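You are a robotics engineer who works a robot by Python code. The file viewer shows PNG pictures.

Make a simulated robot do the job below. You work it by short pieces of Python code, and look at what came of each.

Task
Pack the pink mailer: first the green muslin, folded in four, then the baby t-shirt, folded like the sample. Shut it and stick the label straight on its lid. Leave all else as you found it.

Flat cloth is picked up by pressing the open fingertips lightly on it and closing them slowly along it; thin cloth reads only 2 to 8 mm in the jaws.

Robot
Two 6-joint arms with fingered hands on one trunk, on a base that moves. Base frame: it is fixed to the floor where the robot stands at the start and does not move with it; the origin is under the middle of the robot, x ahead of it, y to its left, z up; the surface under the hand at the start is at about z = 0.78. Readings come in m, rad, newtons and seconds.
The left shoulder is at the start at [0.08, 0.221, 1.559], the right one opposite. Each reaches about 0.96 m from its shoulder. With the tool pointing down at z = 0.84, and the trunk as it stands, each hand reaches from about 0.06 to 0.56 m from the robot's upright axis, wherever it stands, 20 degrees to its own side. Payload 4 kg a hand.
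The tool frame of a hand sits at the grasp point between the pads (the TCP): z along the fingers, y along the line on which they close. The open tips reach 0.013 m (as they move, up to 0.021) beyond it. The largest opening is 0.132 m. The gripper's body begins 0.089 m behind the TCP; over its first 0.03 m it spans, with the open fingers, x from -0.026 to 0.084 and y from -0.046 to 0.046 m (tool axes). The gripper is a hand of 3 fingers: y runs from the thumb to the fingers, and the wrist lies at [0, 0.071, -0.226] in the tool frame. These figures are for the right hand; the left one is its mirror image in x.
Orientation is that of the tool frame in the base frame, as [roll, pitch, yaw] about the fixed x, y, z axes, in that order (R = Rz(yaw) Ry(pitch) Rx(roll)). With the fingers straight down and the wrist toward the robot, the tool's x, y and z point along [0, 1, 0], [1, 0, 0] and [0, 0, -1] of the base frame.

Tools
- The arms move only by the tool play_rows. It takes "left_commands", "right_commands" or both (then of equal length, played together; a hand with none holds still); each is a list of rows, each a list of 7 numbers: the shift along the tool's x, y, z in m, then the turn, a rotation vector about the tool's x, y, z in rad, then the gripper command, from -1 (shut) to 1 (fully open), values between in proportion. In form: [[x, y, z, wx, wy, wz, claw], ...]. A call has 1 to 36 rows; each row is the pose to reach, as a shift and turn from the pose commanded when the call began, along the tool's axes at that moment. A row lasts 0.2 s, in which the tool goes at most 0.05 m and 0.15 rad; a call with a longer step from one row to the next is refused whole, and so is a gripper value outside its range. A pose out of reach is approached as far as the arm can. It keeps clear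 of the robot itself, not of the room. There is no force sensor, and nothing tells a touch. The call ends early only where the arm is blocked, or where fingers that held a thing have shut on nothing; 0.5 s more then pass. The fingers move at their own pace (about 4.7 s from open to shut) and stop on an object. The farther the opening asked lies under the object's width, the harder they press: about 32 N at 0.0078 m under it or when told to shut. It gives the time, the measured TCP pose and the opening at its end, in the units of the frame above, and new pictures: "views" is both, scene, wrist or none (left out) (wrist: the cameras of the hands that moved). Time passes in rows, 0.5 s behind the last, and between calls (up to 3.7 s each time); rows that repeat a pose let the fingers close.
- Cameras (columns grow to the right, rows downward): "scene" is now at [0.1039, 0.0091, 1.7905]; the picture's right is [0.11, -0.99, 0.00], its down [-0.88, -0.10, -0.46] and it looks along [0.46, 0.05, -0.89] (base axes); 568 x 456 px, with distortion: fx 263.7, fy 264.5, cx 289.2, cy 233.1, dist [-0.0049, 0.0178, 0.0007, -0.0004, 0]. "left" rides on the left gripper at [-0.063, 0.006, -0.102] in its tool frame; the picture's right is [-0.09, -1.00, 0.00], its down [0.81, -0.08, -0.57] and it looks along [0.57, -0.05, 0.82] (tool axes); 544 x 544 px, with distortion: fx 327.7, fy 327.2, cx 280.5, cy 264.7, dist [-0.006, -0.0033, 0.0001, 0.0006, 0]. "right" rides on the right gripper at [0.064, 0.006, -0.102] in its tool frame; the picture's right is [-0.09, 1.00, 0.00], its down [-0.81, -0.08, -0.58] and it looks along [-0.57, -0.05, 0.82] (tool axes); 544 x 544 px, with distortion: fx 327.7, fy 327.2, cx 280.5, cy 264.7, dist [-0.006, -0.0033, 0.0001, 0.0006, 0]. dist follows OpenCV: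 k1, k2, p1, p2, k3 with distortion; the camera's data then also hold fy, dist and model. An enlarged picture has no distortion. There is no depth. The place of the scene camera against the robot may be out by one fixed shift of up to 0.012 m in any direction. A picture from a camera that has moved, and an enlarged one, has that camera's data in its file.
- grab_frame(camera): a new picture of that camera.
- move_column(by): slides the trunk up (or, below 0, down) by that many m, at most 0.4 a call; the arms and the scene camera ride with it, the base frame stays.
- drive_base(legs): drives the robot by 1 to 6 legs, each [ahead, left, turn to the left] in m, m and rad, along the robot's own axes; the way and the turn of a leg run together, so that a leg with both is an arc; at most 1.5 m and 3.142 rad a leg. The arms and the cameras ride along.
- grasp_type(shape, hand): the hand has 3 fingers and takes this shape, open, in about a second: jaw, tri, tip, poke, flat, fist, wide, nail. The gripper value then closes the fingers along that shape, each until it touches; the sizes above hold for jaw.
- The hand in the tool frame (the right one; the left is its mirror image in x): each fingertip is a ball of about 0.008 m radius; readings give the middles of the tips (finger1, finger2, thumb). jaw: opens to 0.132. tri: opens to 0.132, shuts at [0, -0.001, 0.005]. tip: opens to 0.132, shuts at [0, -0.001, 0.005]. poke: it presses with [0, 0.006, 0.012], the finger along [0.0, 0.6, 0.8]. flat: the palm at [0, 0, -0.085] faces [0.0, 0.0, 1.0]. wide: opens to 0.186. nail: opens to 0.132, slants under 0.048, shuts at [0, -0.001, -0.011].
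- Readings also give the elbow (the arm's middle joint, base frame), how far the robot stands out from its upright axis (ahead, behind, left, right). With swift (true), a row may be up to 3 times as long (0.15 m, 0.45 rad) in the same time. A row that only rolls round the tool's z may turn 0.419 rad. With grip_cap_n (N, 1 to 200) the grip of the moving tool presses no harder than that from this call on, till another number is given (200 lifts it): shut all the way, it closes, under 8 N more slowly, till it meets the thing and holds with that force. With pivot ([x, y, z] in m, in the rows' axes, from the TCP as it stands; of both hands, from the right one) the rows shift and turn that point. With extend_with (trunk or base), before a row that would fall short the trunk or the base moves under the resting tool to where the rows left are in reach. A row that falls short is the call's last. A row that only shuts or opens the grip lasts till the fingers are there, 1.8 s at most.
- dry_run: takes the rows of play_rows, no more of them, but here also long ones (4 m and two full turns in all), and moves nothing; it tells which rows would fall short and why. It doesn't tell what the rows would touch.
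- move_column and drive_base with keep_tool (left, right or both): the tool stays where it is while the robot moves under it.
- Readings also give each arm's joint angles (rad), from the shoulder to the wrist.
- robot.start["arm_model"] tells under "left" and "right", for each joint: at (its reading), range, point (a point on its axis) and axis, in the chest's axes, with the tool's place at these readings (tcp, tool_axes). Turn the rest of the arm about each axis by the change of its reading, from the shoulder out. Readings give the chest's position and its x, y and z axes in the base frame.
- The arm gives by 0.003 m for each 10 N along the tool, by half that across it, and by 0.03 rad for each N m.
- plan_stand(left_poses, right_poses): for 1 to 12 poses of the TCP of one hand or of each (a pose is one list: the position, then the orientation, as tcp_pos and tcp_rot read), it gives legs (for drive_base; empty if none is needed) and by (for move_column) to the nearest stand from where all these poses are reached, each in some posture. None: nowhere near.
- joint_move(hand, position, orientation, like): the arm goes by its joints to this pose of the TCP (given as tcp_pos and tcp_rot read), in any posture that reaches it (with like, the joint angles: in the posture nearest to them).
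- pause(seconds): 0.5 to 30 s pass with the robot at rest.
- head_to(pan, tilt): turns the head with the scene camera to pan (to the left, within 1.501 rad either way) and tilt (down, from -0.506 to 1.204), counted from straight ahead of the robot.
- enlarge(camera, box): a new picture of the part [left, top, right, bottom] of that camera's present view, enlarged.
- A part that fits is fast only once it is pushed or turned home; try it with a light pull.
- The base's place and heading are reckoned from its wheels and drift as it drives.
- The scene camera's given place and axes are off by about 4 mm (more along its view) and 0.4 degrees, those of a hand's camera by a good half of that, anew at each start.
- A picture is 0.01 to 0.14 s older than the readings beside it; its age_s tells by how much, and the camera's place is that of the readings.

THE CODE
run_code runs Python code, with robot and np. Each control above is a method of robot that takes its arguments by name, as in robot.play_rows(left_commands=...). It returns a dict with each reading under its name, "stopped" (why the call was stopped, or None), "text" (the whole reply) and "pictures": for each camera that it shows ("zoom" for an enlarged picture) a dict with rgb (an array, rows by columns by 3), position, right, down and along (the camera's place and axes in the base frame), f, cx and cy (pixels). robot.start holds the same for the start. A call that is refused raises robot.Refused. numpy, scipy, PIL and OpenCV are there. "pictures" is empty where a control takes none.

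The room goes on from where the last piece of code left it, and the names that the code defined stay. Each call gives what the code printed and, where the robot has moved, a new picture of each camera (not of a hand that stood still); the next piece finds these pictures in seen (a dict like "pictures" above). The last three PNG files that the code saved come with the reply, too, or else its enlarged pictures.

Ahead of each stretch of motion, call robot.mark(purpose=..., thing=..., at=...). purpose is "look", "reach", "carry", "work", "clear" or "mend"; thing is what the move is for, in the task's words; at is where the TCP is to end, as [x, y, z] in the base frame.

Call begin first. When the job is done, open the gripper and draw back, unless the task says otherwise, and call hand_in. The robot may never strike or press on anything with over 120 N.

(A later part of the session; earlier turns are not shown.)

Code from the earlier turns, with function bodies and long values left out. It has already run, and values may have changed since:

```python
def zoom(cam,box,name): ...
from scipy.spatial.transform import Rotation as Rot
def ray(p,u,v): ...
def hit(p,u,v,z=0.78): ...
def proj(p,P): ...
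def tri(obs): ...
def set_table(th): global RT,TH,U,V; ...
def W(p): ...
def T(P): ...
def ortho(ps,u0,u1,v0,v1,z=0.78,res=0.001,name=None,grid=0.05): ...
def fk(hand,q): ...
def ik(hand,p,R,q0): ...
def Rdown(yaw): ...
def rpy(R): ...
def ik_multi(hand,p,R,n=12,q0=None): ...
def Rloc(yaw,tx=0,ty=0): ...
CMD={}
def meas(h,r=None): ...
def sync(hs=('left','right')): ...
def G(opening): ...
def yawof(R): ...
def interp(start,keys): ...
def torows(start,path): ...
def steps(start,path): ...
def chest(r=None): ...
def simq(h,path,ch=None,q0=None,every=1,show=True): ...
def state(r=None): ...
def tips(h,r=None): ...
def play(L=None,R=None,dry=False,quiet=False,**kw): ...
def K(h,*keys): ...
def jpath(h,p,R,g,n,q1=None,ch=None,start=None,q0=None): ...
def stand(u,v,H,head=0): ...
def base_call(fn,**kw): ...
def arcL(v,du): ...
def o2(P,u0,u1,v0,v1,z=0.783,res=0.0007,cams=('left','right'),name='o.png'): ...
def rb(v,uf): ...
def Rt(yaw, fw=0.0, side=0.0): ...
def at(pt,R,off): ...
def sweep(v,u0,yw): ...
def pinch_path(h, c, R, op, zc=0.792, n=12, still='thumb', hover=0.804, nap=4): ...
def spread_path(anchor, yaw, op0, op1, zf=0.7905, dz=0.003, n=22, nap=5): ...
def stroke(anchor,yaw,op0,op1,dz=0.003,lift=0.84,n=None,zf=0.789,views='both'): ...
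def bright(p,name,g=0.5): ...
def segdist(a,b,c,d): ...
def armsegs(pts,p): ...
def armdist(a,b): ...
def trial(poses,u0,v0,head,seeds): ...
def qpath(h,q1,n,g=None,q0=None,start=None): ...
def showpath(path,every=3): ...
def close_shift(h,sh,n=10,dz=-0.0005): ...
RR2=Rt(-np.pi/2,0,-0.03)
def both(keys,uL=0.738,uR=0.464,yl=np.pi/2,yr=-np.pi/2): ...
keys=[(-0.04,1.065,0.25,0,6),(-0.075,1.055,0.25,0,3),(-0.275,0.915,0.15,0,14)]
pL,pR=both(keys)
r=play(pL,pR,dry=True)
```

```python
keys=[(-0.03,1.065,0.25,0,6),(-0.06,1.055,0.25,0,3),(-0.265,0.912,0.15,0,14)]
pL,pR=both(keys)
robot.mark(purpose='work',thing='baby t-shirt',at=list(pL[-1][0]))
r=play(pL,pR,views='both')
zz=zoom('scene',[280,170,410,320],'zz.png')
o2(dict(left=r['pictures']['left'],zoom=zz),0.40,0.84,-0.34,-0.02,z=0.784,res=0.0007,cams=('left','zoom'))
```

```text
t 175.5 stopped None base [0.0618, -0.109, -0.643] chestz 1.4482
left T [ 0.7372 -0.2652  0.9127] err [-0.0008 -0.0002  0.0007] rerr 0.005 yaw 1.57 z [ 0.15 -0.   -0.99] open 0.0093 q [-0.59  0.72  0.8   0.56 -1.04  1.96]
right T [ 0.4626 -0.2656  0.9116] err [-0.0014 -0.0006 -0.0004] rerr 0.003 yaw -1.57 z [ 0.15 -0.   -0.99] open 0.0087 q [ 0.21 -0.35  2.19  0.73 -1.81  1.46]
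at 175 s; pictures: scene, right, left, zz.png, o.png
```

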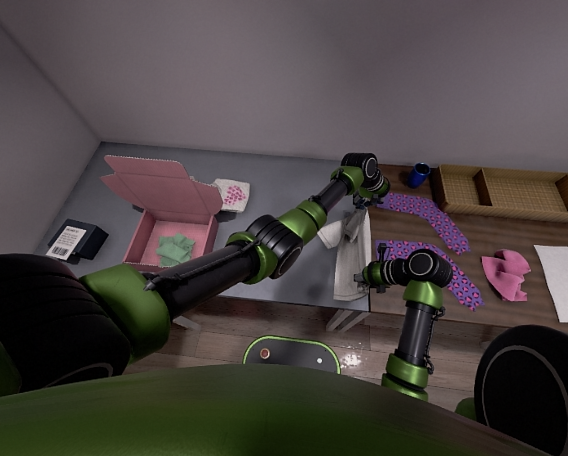

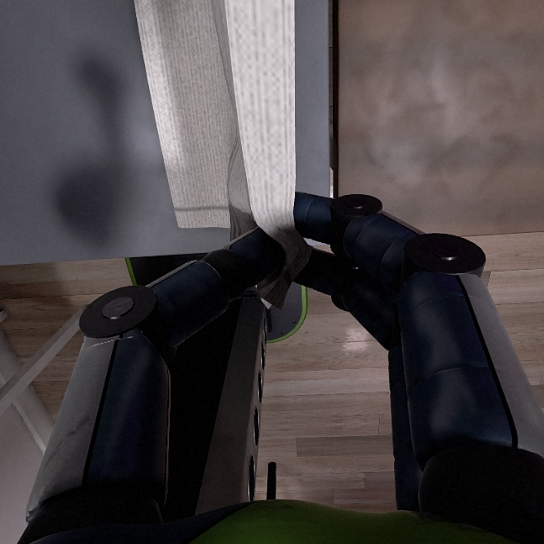

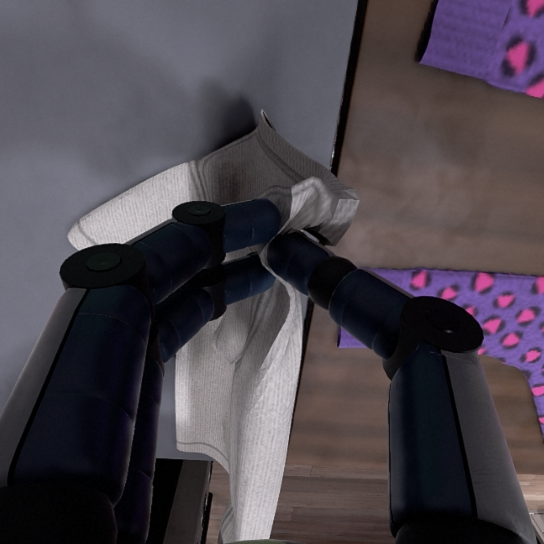

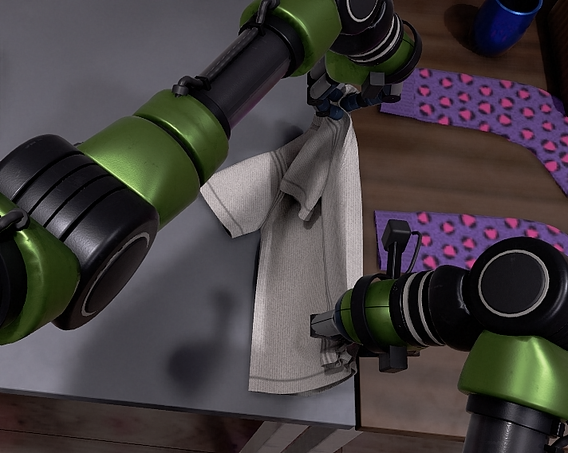

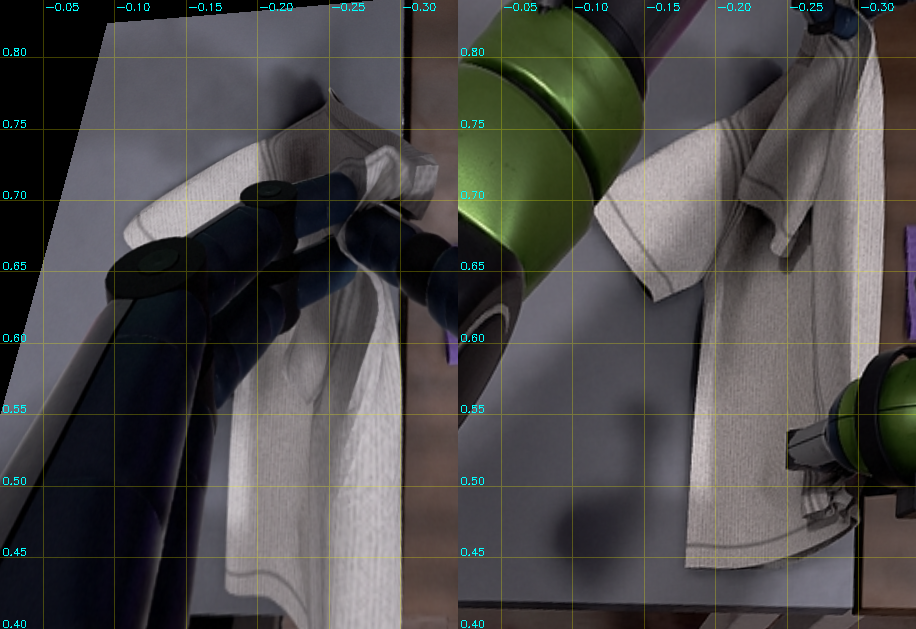

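```python
keys=[(-0.225,0.885,0.15,-0.2,3),(-0.19,0.845,0.2,-0.45,4),(-0.16,0.82,0.2,-0.6,4),(-0.128,0.808,0.2,-0.6,4)]
pL,pR=both(keys)
simq('left',pL,every=3);simq('right',pR,every=3)
r=play(pL,pR,dry=True)
if 'fall short' not in r['text']:
    robot.mark(purpose='work',thing='baby t-shirt',at=list(pL[-1][0]))
    r=play(pL,pR,views='both')
    zz=zoom('scene',[270,180,400,315],'zz.png')
    o2(dict(left=r['pictures']['left'],zoom=zz),0.40,0.84,-0.32,-0.02,z=0.787,res=0.0007,cams=('left','zoom'))
```

```text
l 2 [-0.47  0.58  0.91  0.84 -1.02  1.75] err 0.0000 elb [0.41 0.05 1.16] wr [ 0.7  -0.11  1.09]
l 5 [-0.38  0.5   0.88  1.13 -0.98  1.45] err 0.0000 elb [0.39 0.08 1.14] wr [ 0.7  -0.05  1.03]
l 8 [-0.3   0.49  0.74  1.38 -1.02  1.19] err 0.0000 elb [0.4  0.1  1.14] wr [ 0.69 -0.    0.99]
l 11 [-0.23  0.52  0.59  1.51 -1.09  1.02] err 0.0000 elb [0.41 0.11 1.14] wr [0.69 0.03 0.96]
l 14 [-0.19  0.53  0.56  1.5  -1.12  0.98] err 0.0000 elb [0.41 0.12 1.14] wr [0.69 0.06 0.95]
r 2 [-0.14 -0.36  2.14  0.48 -1.59  1.67] err 0.0000 elb [ 0.09 -0.29  1.08] wr [ 0.43 -0.25  1.12]
r 5 [-0.42 -0.34  2.03  0.24 -1.44  1.86] err 0.0000 elb [ 0.1  -0.31  1.08] wr [ 0.42 -0.18  1.09]
r 8 [-0.61 -0.27  1.9   0.07 -1.4   2.03] err 0.0000 elb [ 0.13 -0.31  1.08] wr [ 0.42 -0.13  1.06]
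r 11 [-0.72 -0.21  1.79 -0.02 -1.4   2.14] err 0.0000 elb [ 0.16 -0.3   1.07] wr [ 0.42 -0.09  1.04]
r 14 [-0.78 -0.16  1.72 -0.03 -1.38  2.2 ] err 0.0000 elb [ 0.17 -0.29  1.07] wr [ 0.42 -0.06  1.03]
left 15 steps [0.016 0.067]
right 15 steps [0.016 0.067]
every row is in reach
left fingertips at the last pose, as now bent (base frame): [[0.541, -0.533, 0.805], [0.52, -0.521, 0.802], [0.525, -0.534, 0.812]]
right fingertips at the last pose, as now bent (base frame): [[0.31, -0.384, 0.812], [0.289, -0.373, 0.808], [0.306, -0.368, 0.805]]
t 179.6 stopped None base [0.0618, -0.109, -0.643] chestz 1.4482
left T [ 0.7377 -0.1281  0.8091] err [-0.0003 -0.0001  0.0011] rerr 0.003 yaw 1.57 z [ 0.2  -0.55 -0.81] open 0.009 q [-0.19  0.5   0.62  1.49 -1.12  1.01]
right T [ 0.463  -0.1274  0.8084] err [-0.001   0.0006  0.0004] rerr 0.003 yaw -1.57 z [ 0.2  -0.55 -0.81] open 0.0087 q [-0.78 -0.17  1.74 -0.03 -1.38  2.21]
at 180 s; pictures: scene, right, left, zz.png, o.png
```

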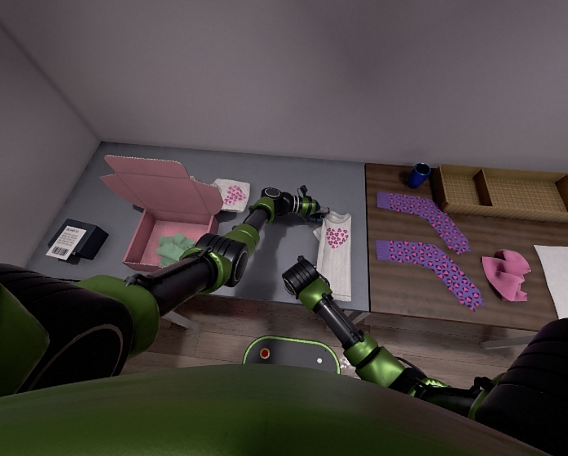

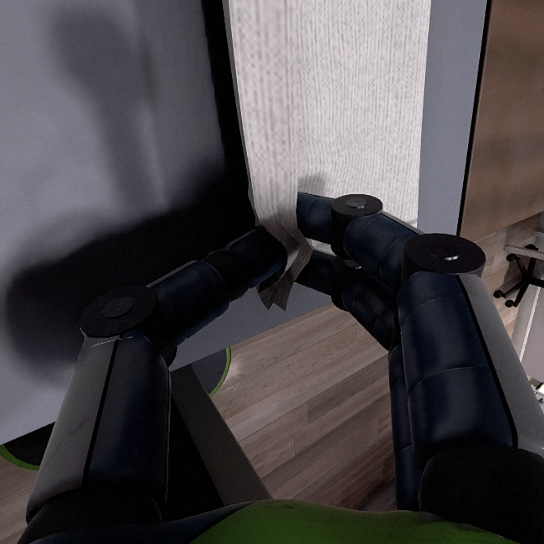

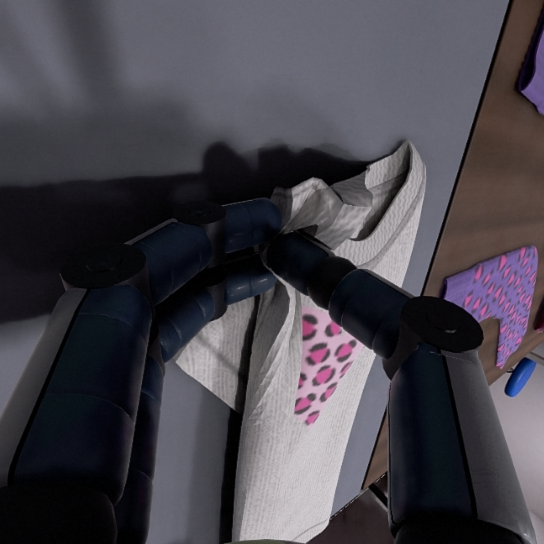

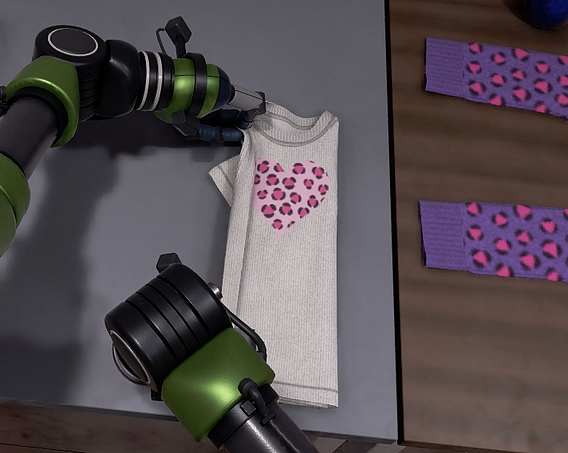

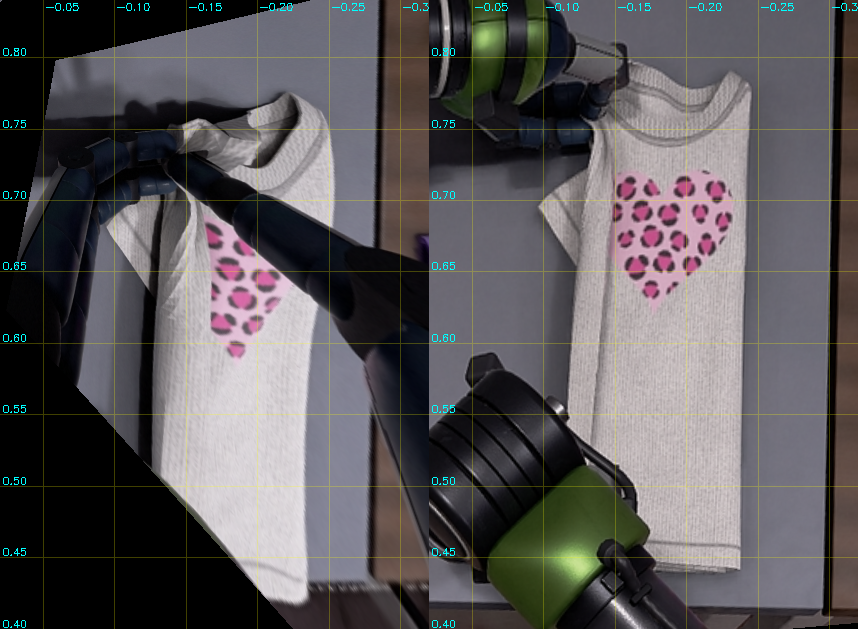

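```python
def rel(h,d,op=0.03,n=6): return K(h,(None,None,G(0.014),2),(CMD[h][0]+W(d),None,G(op),n))
robot.mark(purpose='clear',thing='baby t-shirt',at=list(CMD['left'][0]+W([0,0.018,0])))
r=play(rel('left',[0,0.02,0.002]),rel('right',[0,0.02,0.002]),views='both')
zz=zoom('scene',[270,180,400,315],'zz.png');print(tips('left'),tips('right'))
```

```text
t 182.2 stopped None base [0.0618, -0.109, -0.643] chestz 1.4482
left T [ 0.7369 -0.1076  0.8104] err [-0.0011  0.0004  0.0004] rerr 0.003 yaw 1.57 z [ 0.2  -0.55 -0.81] open 0.0291 q [-0.15  0.47  0.68  1.46 -1.16  1.03]
right T [ 0.4621 -0.107   0.8103] err [-0.0019  0.001   0.0003] rerr 0.001 yaw -1.57 z [ 0.2  -0.55 -0.81] open 0.0301 q [-0.83 -0.14  1.71 -0.04 -1.39  2.26]
[[ 0.7501 -0.0901  0.7947]
 [ 0.7262 -0.0936  0.7908]
 [ 0.737  -0.1303  0.8207]] [[ 0.476  -0.1272  0.8195]
 [ 0.4511 -0.1303  0.8174]
 [ 0.4629 -0.0894  0.7937]]
at 182 s; pictures: scene, right, left, zz.png
```

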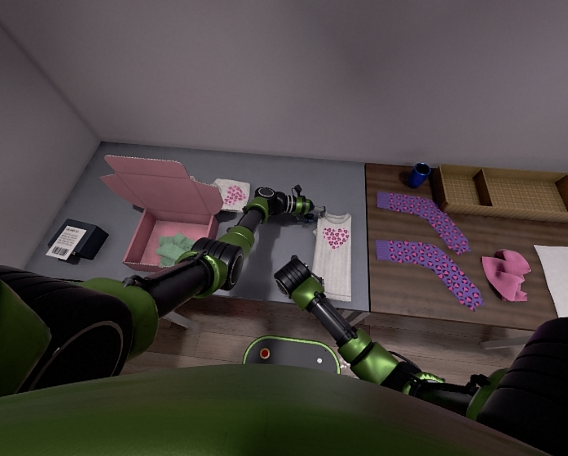

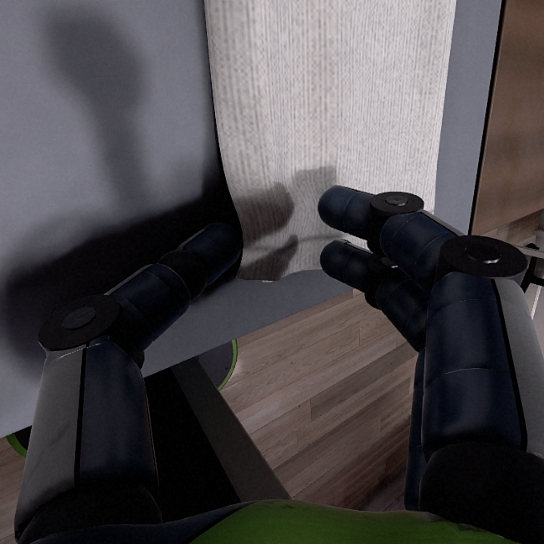

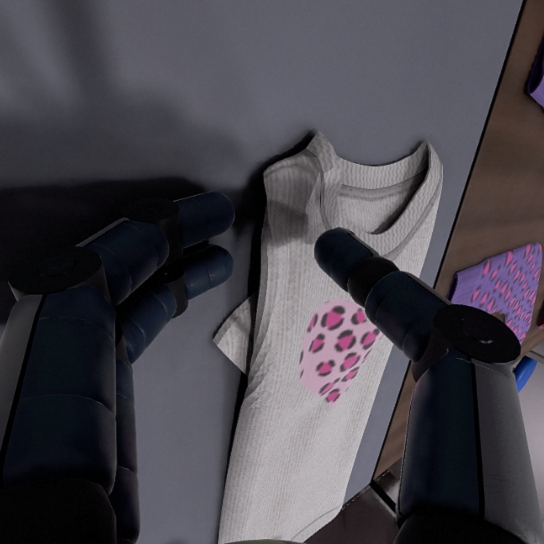

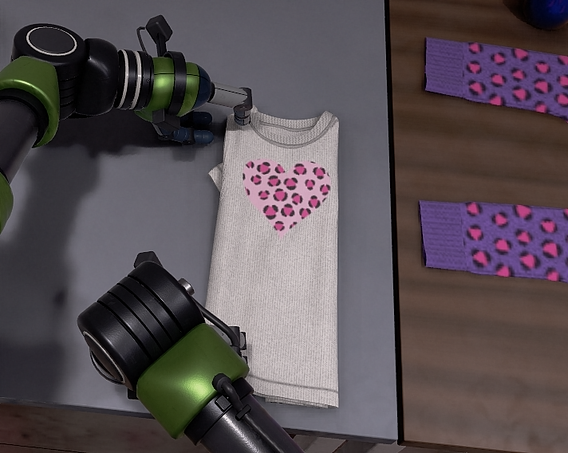

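```python
pL=K('left',(W([0.735,-0.075,0.83]),None,None,2),(W([0.69,0.0,0.90]),Rt(np.pi/2,0.15,-0.2),None,4),(W([0.58,0.13,0.94]),Rt(1.75,0.1),None,5),(W([0.57,0.34,0.935]),Rt(1.85,0.0),G(0.024),6),(W([0.585,0.445,0.89]),Rt(1.85,0.0),None,4))
pR=K('right',(W([0.46,-0.08,0.83]),None,None,2),(W([0.46,-0.10,0.90]),Rt(-np.pi/2,0.1,-0.2),G(0.024),4),(W([0.47,-0.12,0.92]),Rt(-np.pi/2),None,3))
simq('left',pL,every=3)
r=play(pL,pR,dry=True)
if 'fall short' not in r['text']:
    robot.mark(purpose='mend',thing='green muslin',at=list(pL[-1][0]))
    r=play(pL,pR,views='both')
    za=zoom('left',[130,30,430,330],'za.png');bright(za,'za.png',0.6)
    bright({'rgb':ortho([r['pictures']['left']],0.46,0.68,0.29,0.53,z=0.79,res=0.0004)},'o.png',0.65)
    zs=zoom('scene',[270,180,400,315],'zs.png')
```

```text
l 2 [-0.08  0.32  1.07  1.25 -1.27  1.32] err 0.0000 elb [0.35 0.15 1.11] wr [0.68 0.11 1.01]
l 5 [-0.08  0.21  1.51  0.87 -1.47  1.66] err 0.0000 elb [0.31 0.15 1.09] wr [0.66 0.11 1.1 ]
l 8 [ 0.03  0.04  1.84  0.77 -1.62  1.78] err 0.0000 elb [0.25 0.16 1.08] wr [0.59 0.17 1.14]
l 11 [ 0.23 -0.04  1.99  0.74 -1.79  1.77] err 0.0000 elb [0.22 0.17 1.07] wr [0.55 0.23 1.16]
l 14 [ 0.49  0.05  1.88  0.76 -1.96  1.63] err 0.0000 elb [0.25 0.19 1.08] wr [0.55 0.34 1.16]
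l 16 [ 0.63  0.13  1.77  0.74 -2.01  1.55] err 0.0059 elb [0.27 0.21 1.08] wr [0.55 0.4  1.16]
l 17 [ 0.67  0.18  1.68  0.73 -2.01  1.48] err 0.0048 elb [0.28 0.23 1.09] wr [0.55 0.43 1.15]
l 18 [ 0.72  0.23  1.58  0.71 -2.01  1.41] err 0.0025 elb [0.29 0.24 1.09] wr [0.56 0.46 1.14]
l 20 [ 0.79  0.34  1.36  0.67 -1.98  1.28] err 0.0000 elb [0.32 0.28 1.11] wr [0.57 0.51 1.12]
left 21 steps [0.035 0.101]
right 21 steps [0.018 0.103]
left hand would fall short: row 17, 18, 19 (row 17: joint 5 at its end (1 is at the shoulder); short by 0.024 m and 0.017 rad; another posture of the arm reaches the last pose; with extend_with the robot looks for a place from which the rows are in reach)
left fingertips at the last pose, as now bent (base frame): [[0.753, 0.044, 0.886], [0.73, 0.052, 0.885], [0.726, 0.003, 0.887]]
right fingertips at the last pose, as now bent (base frame): [[0.31, -0.394, 0.914], [0.29, -0.38, 0.915], [0.327, -0.349, 0.916]]
at 182 s; pictures: scene
```

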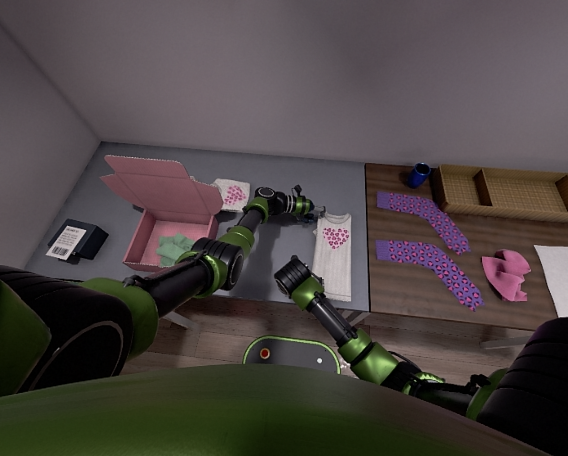

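```python
pL=K('left',(W([0.735,-0.075,0.83]),None,None,2),(W([0.69,0.0,0.90]),Rt(np.pi/2,0.15,-0.2),None,4),(W([0.58,0.13,0.94]),Rt(1.8,0.12),None,5),(W([0.57,0.34,0.93]),Rt(2.0,0.08),G(0.024),6),(W([0.585,0.445,0.885]),Rt(1.95,0.0),None,4))
r=play(pL,pR,dry=True)
if 'fall short' not in r['text']:
    robot.mark(purpose='mend',thing='green muslin',at=list(pL[-1][0]))
    r=play(pL,pR,views='both')
    za=zoom('left',[130,30,430,330],'za.png');bright(za,'za.png',0.6)
    bright({'rgb':ortho([r['pictures']['left']],0.46,0.68,0.29,0.53,z=0.79,res=0.0004)},'o.png',0.65)
    zs=zoom('scene',[270,180,400,315],'zs.png')
```

```text
left 21 steps [0.035 0.101]
right 21 steps [0.018 0.103]
every row is in reach
left fingertips at the last pose, as now bent (base frame): [[0.751, 0.046, 0.881], [0.728, 0.051, 0.88], [0.728, 0.003, 0.882]]
right fingertips at the last pose, as now bent (base frame): [[0.31, -0.394, 0.914], [0.29, -0.38, 0.915], [0.327, -0.349, 0.916]]
t 187.8 stopped None base [0.0618, -0.109, -0.643] chestz 1.4482
left T [0.5837 0.4462 0.8861] err [-0.0013  0.0012  0.0011] rerr 0.003 yaw 1.95 z [ 0. -0. -1.] open 0.0239 q [ 0.8   0.32  1.39  0.69 -1.92  1.35]
right T [ 0.4689 -0.1198  0.9196] err [-0.0011  0.0002 -0.0004] rerr 0.004 yaw -1.57 z [-0.  0. -1.] open 0.0232 q [-0.32 -0.22  2.11  0.67 -1.64  2.  ]
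at 188 s; pictures: scene, right, left, za.png, o.png, zs.png
```

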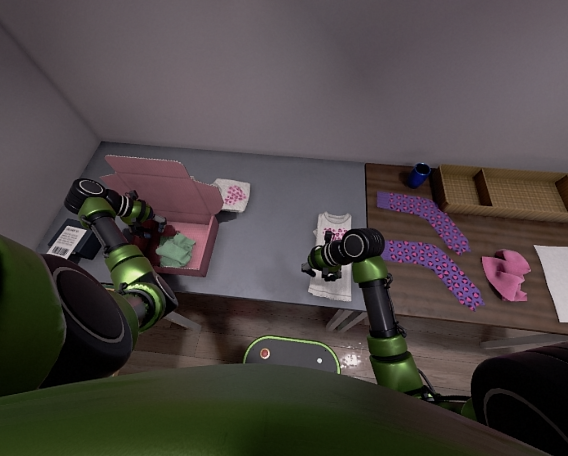

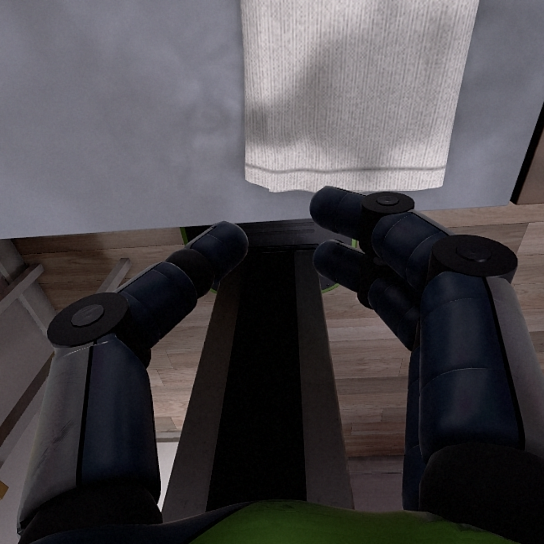

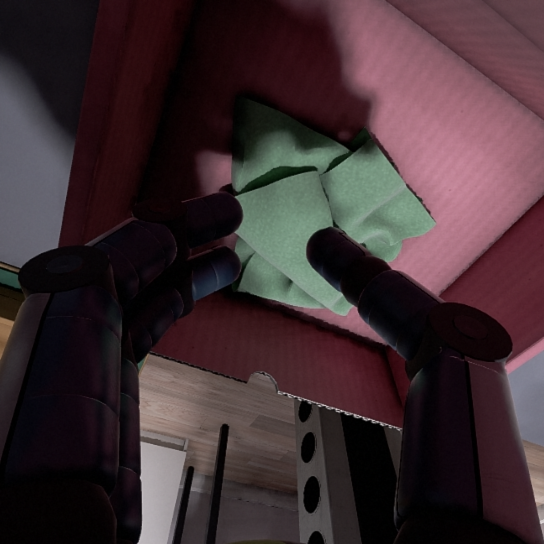

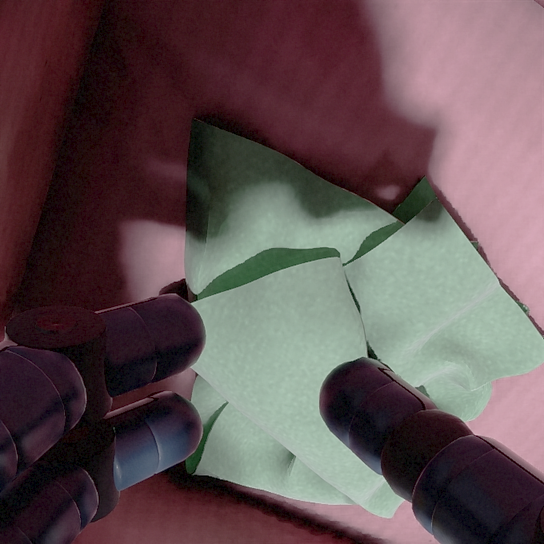

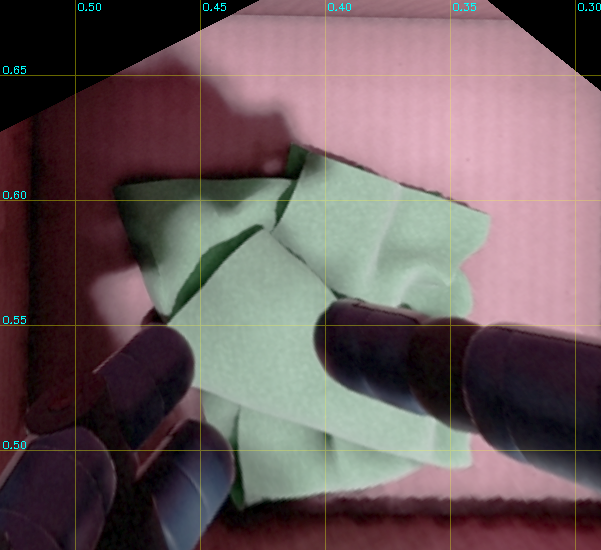

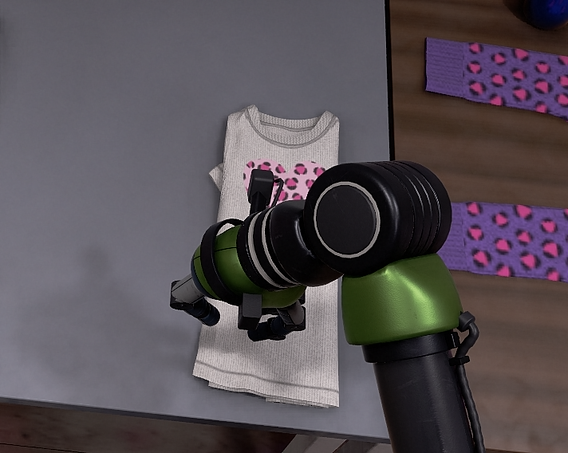

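```python
def Rp_(yaw,dz=0.028): return Rdown(yaw)@Rot.from_rotvec([-dz,0,0]).as_matrix()   # thumb a little lower
RA=Rp_(1.9)
print(T(RA@np.array([0,-0.02,0.004]))[2]-T(RA@np.array([0,0.02,0.005]))[2])
pL=K('left',(W([0.591,0.451,0.812]),RA,G(0.023),4),(W([0.591,0.451,0.7972]),None,None,4))
robot.mark(purpose='mend',thing='green muslin',at=list(pL[-1][0]))
r=play(pL,views='wrist');print(tips('left'));bright(r['pictures']['left'],'o.png',0.6)
y=T(RA[:,1]);y[2]=0
r=play(close_shift('left',-y*0.013,n=7,dz=-0.001),views='wrist');print(tips('left'));bright(r['pictures']['left'],'o2.png',0.6)
p=T(CMD['left'][0])
r=play(K('left',(W(p+[-0.005,-0.01,0.06]),None,None,5)),views='both')
zz=zoom('scene',[120,190,220,280],'zz.png')
```

```text
-0.00012024563346002288
t 189.9 stopped None base [0.0618, -0.109, -0.643] chestz 1.4483
left T [0.5901 0.4518 0.7988] err [-0.0009  0.0008  0.0016] rerr 0.003 yaw 1.90 z [-0.01  0.03 -1.  ] open 0.0236 q [ 0.78  0.38  1.05  0.61 -1.71  1.14]
right T [ 0.4688 -0.1199  0.9196] err [-0.0012  0.0001 -0.0004] rerr 0.004 yaw -1.57 z [-0.  0. -1.] open 0.0232 q [-0.32 -0.22  2.11  0.67 -1.64  2.  ]
[[0.5951 0.4753 0.7938]
 [0.5734 0.467  0.7948]
 [0.5967 0.4332 0.7946]]
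t 192.5 stopped None base [0.0618, -0.109, -0.643] chestz 1.4482
left T [0.5938 0.4397 0.7974] err [-0.0014  0.001   0.0012] rerr 0.003 yaw 1.90 z [-0.01  0.03 -1.  ] open 0.0012 q [ 0.76  0.36  1.08  0.61 -1.71  1.16]
right T [ 0.4689 -0.1198  0.9195] err [-0.0011  0.0002 -0.0005] rerr 0.004 yaw -1.57 z [-0.  0. -1.] open 0.0232 q [-0.32 -0.22  2.11  0.67 -1.64  2.  ]
[[0.6048 0.4458 0.7955]
 [0.5824 0.4364 0.796 ]
 [0.5935 0.4416 0.8004]]
t 193.9 stopped None base [0.0618, -0.109, -0.643] chestz 1.4482
left T [0.5888 0.4298 0.857 ] err [-0.0014  0.0011  0.0008] rerr 0.002 yaw 1.90 z [-0.01  0.03 -1.  ] open 0.0012 q [ 0.75  0.3   1.34  0.64 -1.86  1.29]
right T [ 0.469  -0.1199  0.9195] err [-0.001   0.0001 -0.0005] rerr 0.004 yaw -1.57 z [-0.  0. -1.] open 0.0232 q [-0.32 -0.22  2.11  0.67 -1.64  2.  ]
at 194 s; pictures: scene, left, o.png, o2.png, zz.png
```

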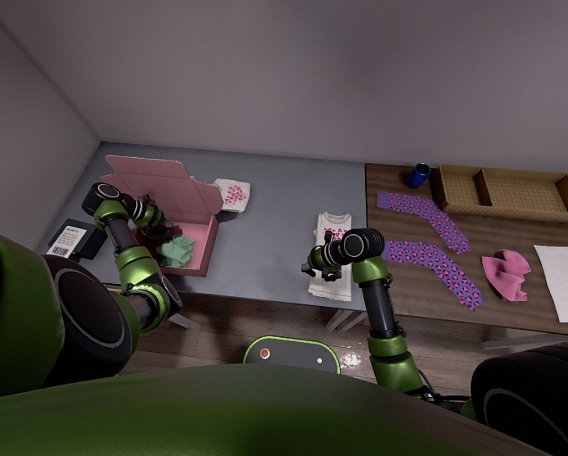

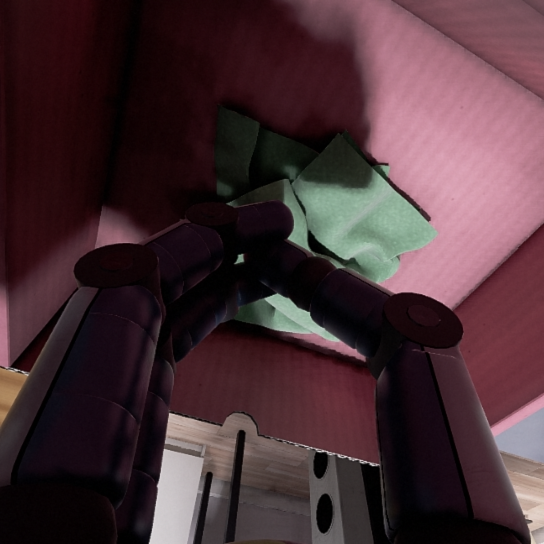

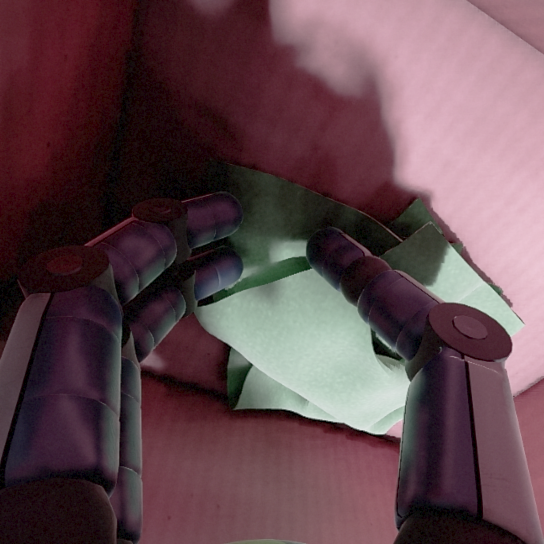

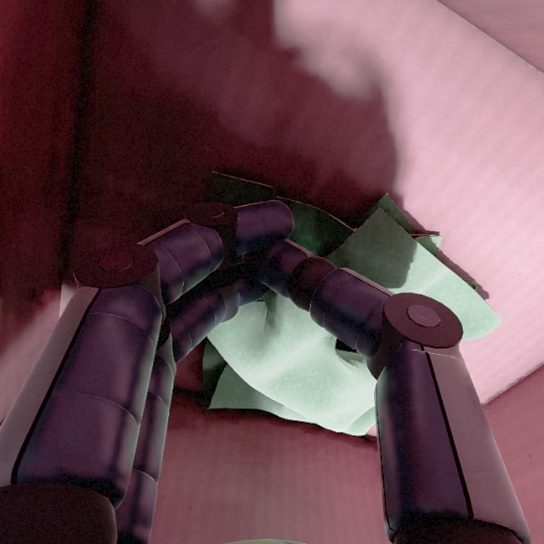

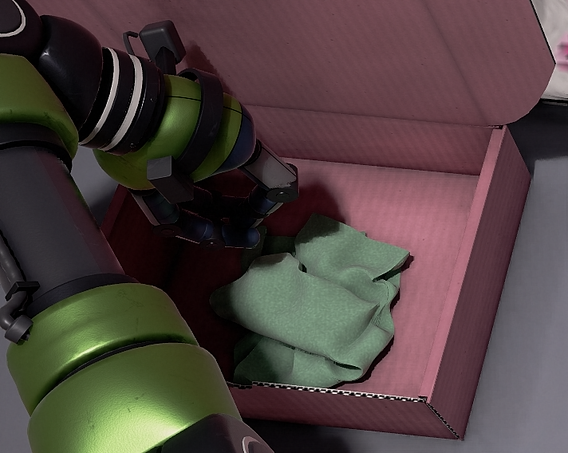

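```python
Lc=seen['left']
bright({'rgb':ortho([Lc],0.46,0.68,0.29,0.53,z=0.789,res=0.0004)},'o.png',0.55)
za=zoom('left',[180,70,400,290],'za.png');bright(za,'za.png',0.5)
```

```text
at 194 s; pictures: o.png, za.png
```

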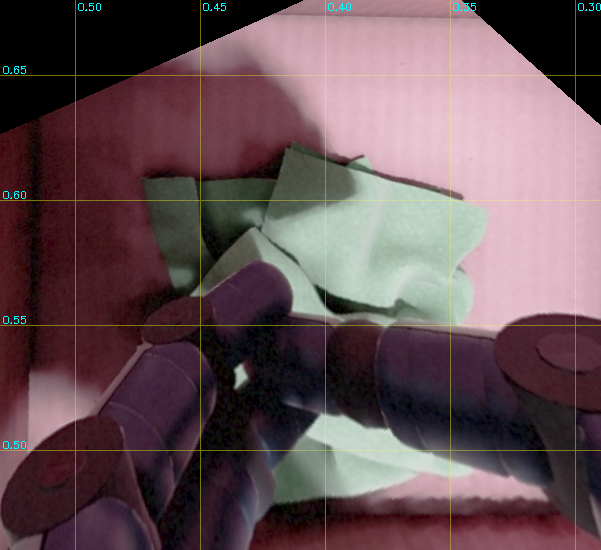

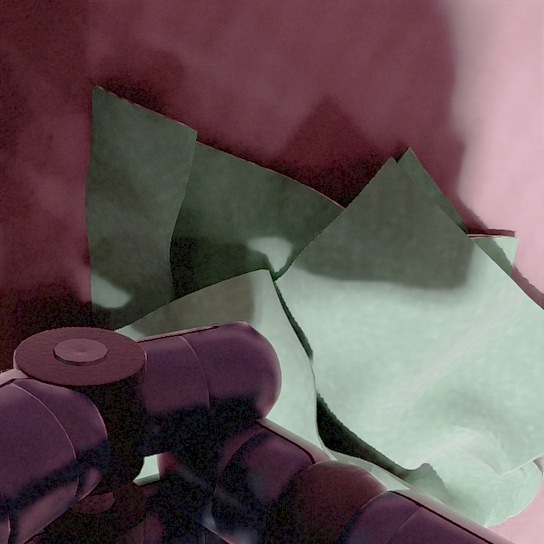

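```python
RA=Rp_(1.78,0.04)
pL=K('left',(W([0.593,0.445,0.825]),RA,G(0.028),6),(W([0.593,0.4455,0.806]),RA,G(0.028),3),(W([0.593,0.4455,0.7957]),None,None,3))
robot.mark(purpose='mend',thing='green muslin',at=list(pL[-1][0]))
r=play(pL,views='wrist');print(tips('left'));bright(r['pictures']['left'],'o.png',0.6)
y=T(RA[:,1]);y[2]=0
r=play(close_shift('left',-y*0.015,n=9,dz=-0.0015),views='wrist');print(tips('left'));bright(r['pictures']['left'],'o2.png',0.6)
```

```text
t 197.0 stopped None base [0.0618, -0.109, -0.643] chestz 1.4484
left T [0.5919 0.4461 0.7993] err [-0.0011  0.0006  0.0036] rerr 0.005 yaw 1.78 z [-0.01  0.04 -1.  ] open 0.0273 q [ 0.76  0.39  1.03  0.57 -1.76  1.06]
right T [ 0.4685 -0.1204  0.9196] err [-0.0015 -0.0004 -0.0004] rerr 0.004 yaw -1.57 z [-0.  0. -1.] open 0.0232 q [-0.32 -0.22  2.11  0.67 -1.64  2.  ]
[[0.5978 0.4702 0.7938]
 [0.5755 0.465  0.7954]
 [0.5962 0.4247 0.7946]]
t 200.6 stopped None base [0.0618, -0.109, -0.643] chestz 1.4482
left T [0.5949 0.4312 0.7951] err [-0.0012  0.0003  0.0009] rerr 0.004 yaw 1.78 z [-0.01  0.04 -1.  ] open 0.0019 q [ 0.74  0.36  1.07  0.58 -1.74  1.09]
right T [ 0.4688 -0.1194  0.92  ] err [-0.0012  0.0006  0.    ] rerr 0.004 yaw -1.57 z [-0.  0. -1.] open 0.0232 q [-0.32 -0.22  2.11  0.67 -1.64  2.  ]
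[[0.6068 0.435  0.7931]
 [0.5833 0.4293 0.7944]
 [0.5955 0.4321 0.7967]]
at 201 s; pictures: scene, left, o.png, o2.png
```

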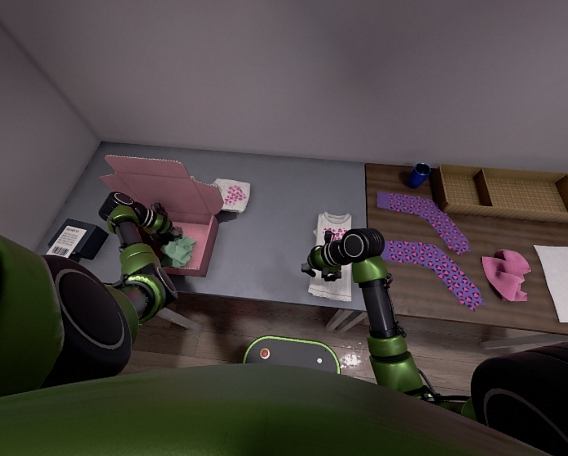

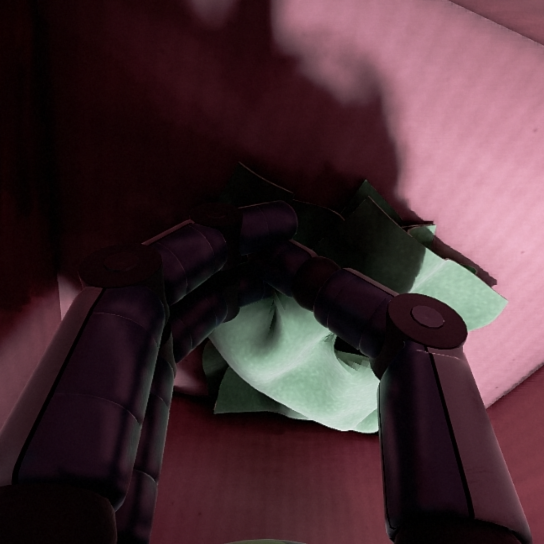

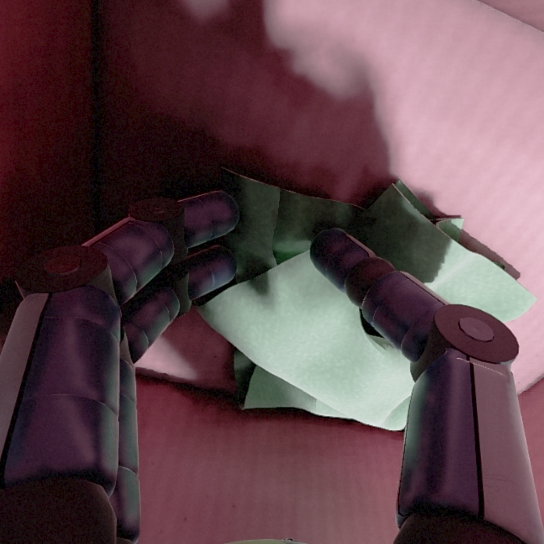

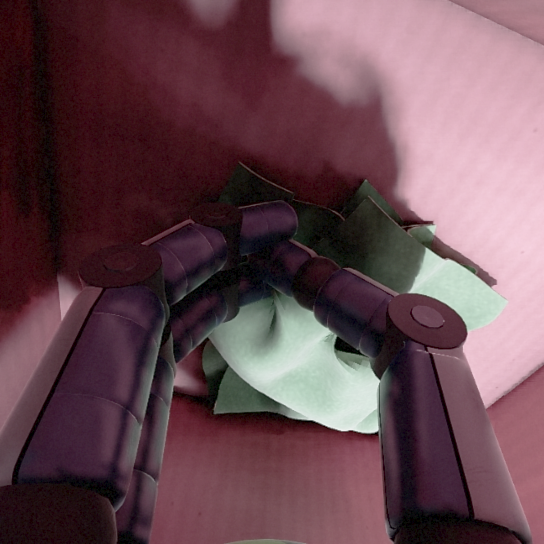

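```python
p=T(CMD['left'][0])
r=play(K('left',(W(p+[-0.003,0,0.05]),None,None,4)),views='both')
Lc=r['pictures']['left']
bright({'rgb':ortho([Lc],0.46,0.68,0.29,0.53,z=0.789,res=0.0004)},'o.png',0.55)
za=zoom('left',[180,70,440,330],'za.png');bright(za,'za.png',0.5)
zz=zoom('scene',[140,220,210,275],'zz.png');bright(zz,'zz.png',0.7)
```

```text
t 202.0 stopped None base [0.0618, -0.109, -0.643] chestz 1.4482
left T [0.5919 0.4313 0.8446] err [-0.0012  0.0005  0.0004] rerr 0.006 yaw 1.78 z [-0.01  0.04 -1.  ] open 0.0019 q [ 0.74  0.33  1.26  0.6  -1.88  1.18]
right T [ 0.4688 -0.1194  0.9199] err [-0.0012  0.0006 -0.0001] rerr 0.004 yaw -1.57 z [-0.  0. -1.] open 0.0232 q [-0.32 -0.22  2.11  0.67 -1.64  2.  ]
at 202 s; pictures: scene, left, o.png, za.png, zz.png
```

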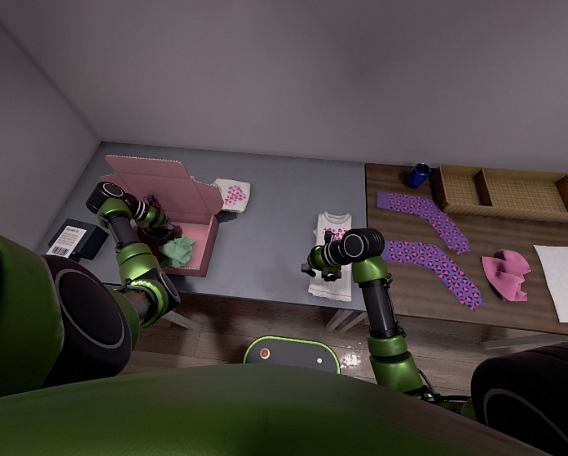

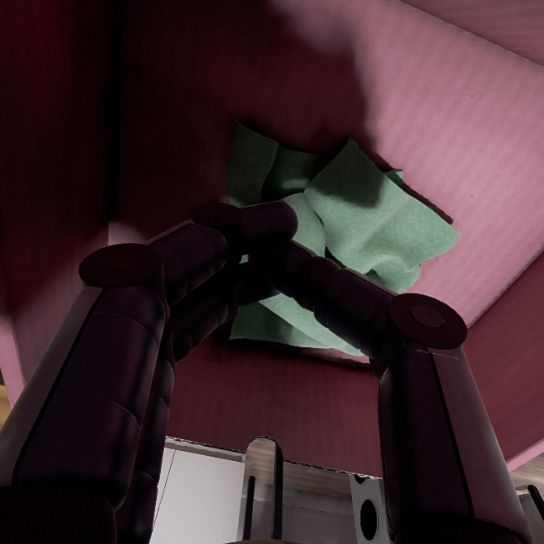

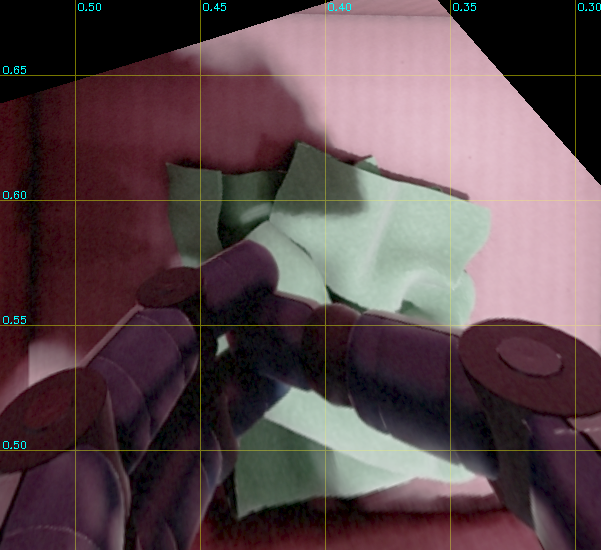

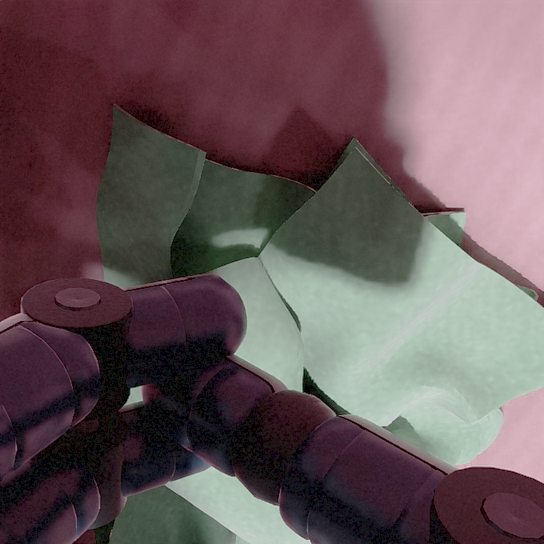

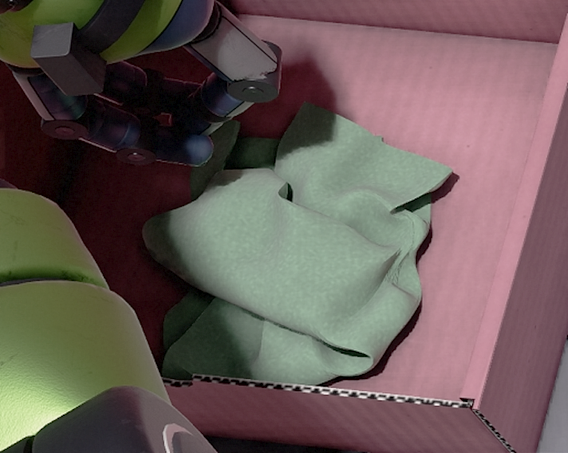

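```python
RA=Rp_(2.85,0.015)
pL=K('left',(W([0.565,0.44,0.865]),RA,G(0.058),11))
r=play(pL,dry=True)
if 'fall short' not in r['text']:
    robot.mark(purpose='mend',thing='green muslin',at=list(pL[-1][0]))
    r=play(pL,views='both')
    Lc=r['pictures']['left']
    zz=zoom('scene',[140,220,210,275],'zz.png');bright(zz,'zz.png',0.7)
    bright({'rgb':np.hstack([ortho([p_],0.46,0.68,0.29,0.53,z=0.80,res=0.0004) for p_ in(Lc,zz)])},'o.png',0.55)
    za=zoom('left',[130,70,430,370],'za.png');bright(za,'za.png',0.55)
```

```text
left 11 steps [0.003 0.097]
every row is in reach
left fingertips at the last pose, as now bent (base frame): [[0.724, 0.042, 0.864], [0.705, 0.027, 0.865], [0.714, 0.034, 0.868]]
t 204.8 stopped None base [0.0618, -0.109, -0.643] chestz 1.4482
left T [0.564  0.4399 0.8663] err [-0.001  -0.0001  0.0013] rerr 0.002 yaw 2.85 z [-0.01  0.   -1.  ] open 0.057 q [ 0.8   0.1   1.62  0.6  -1.39  2.06]
right T [ 0.4687 -0.1197  0.9199] err [-0.0013  0.0003 -0.0001] rerr 0.004 yaw -1.57 z [-0.  0. -1.] open 0.0232 q [-0.32 -0.22  2.11  0.67 -1.64  2.  ]
at 205 s; pictures: scene, left, zz.png, o.png, za.png
```

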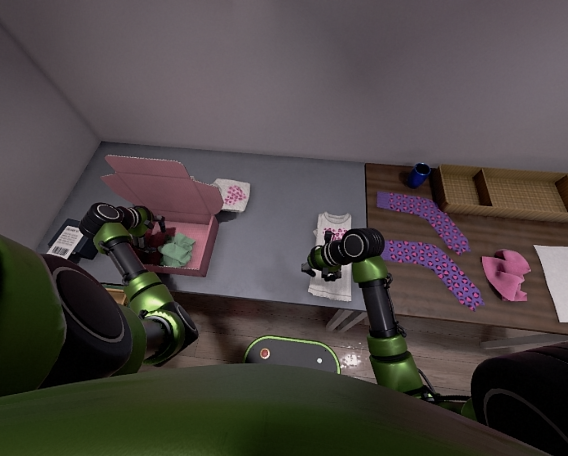

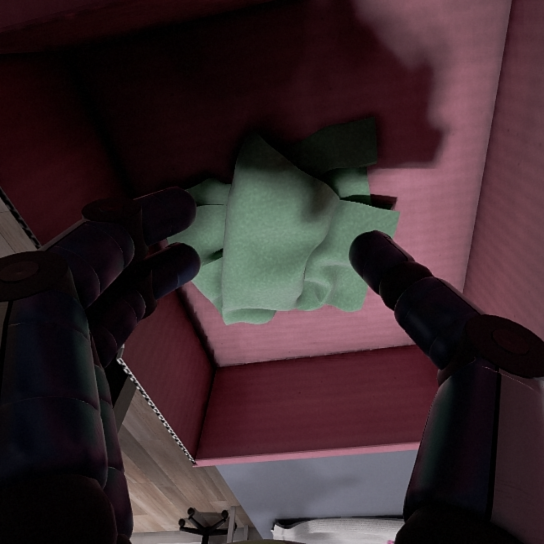

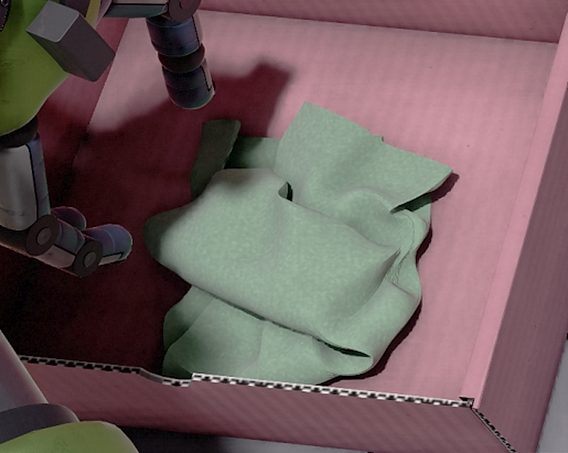

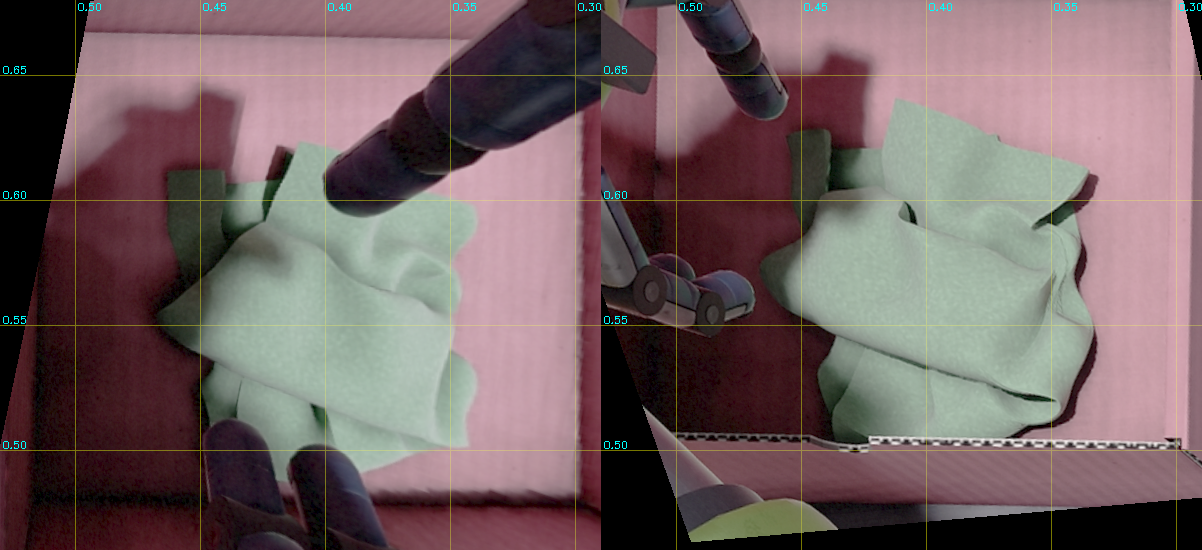

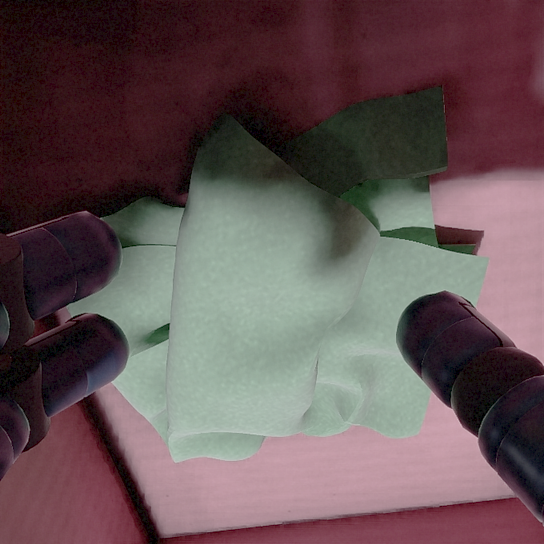

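```python
zc=zoom('left',[330,160,430,260],'zc.png');bright(zc,'zc.png',0.55)
prev=[p for p in [Lc]]
print(T(hit(za,488,258,0.80)),T(hit(za,481,247,0.79)))
P,e=tri([(za,488,258),(zz,305,102)]);print(T(P),e)
P,e=tri([(za,442,86),(zz,203,122)]);print('A',T(P),e)
P,e=tri([(za,226,114),(zz,143,228)]);print('M',T(P),e)
```

```text
[0.6237 0.41   0.8   ] [0.6242 0.4089 0.79  ]
[0.6302 0.4095 0.8042] [np.float64(0.007523299322864161), np.float64(0.007523299322864148)]
A [0.6199 0.4592 0.796 ] [np.float64(0.007651376137353812), np.float64(0.007651376137353867)]
M [0.5614 0.465  0.8093] [np.float64(0.007231711231722377), np.float64(0.007231711231722398)]
at 205 s; pictures: zc.png
```

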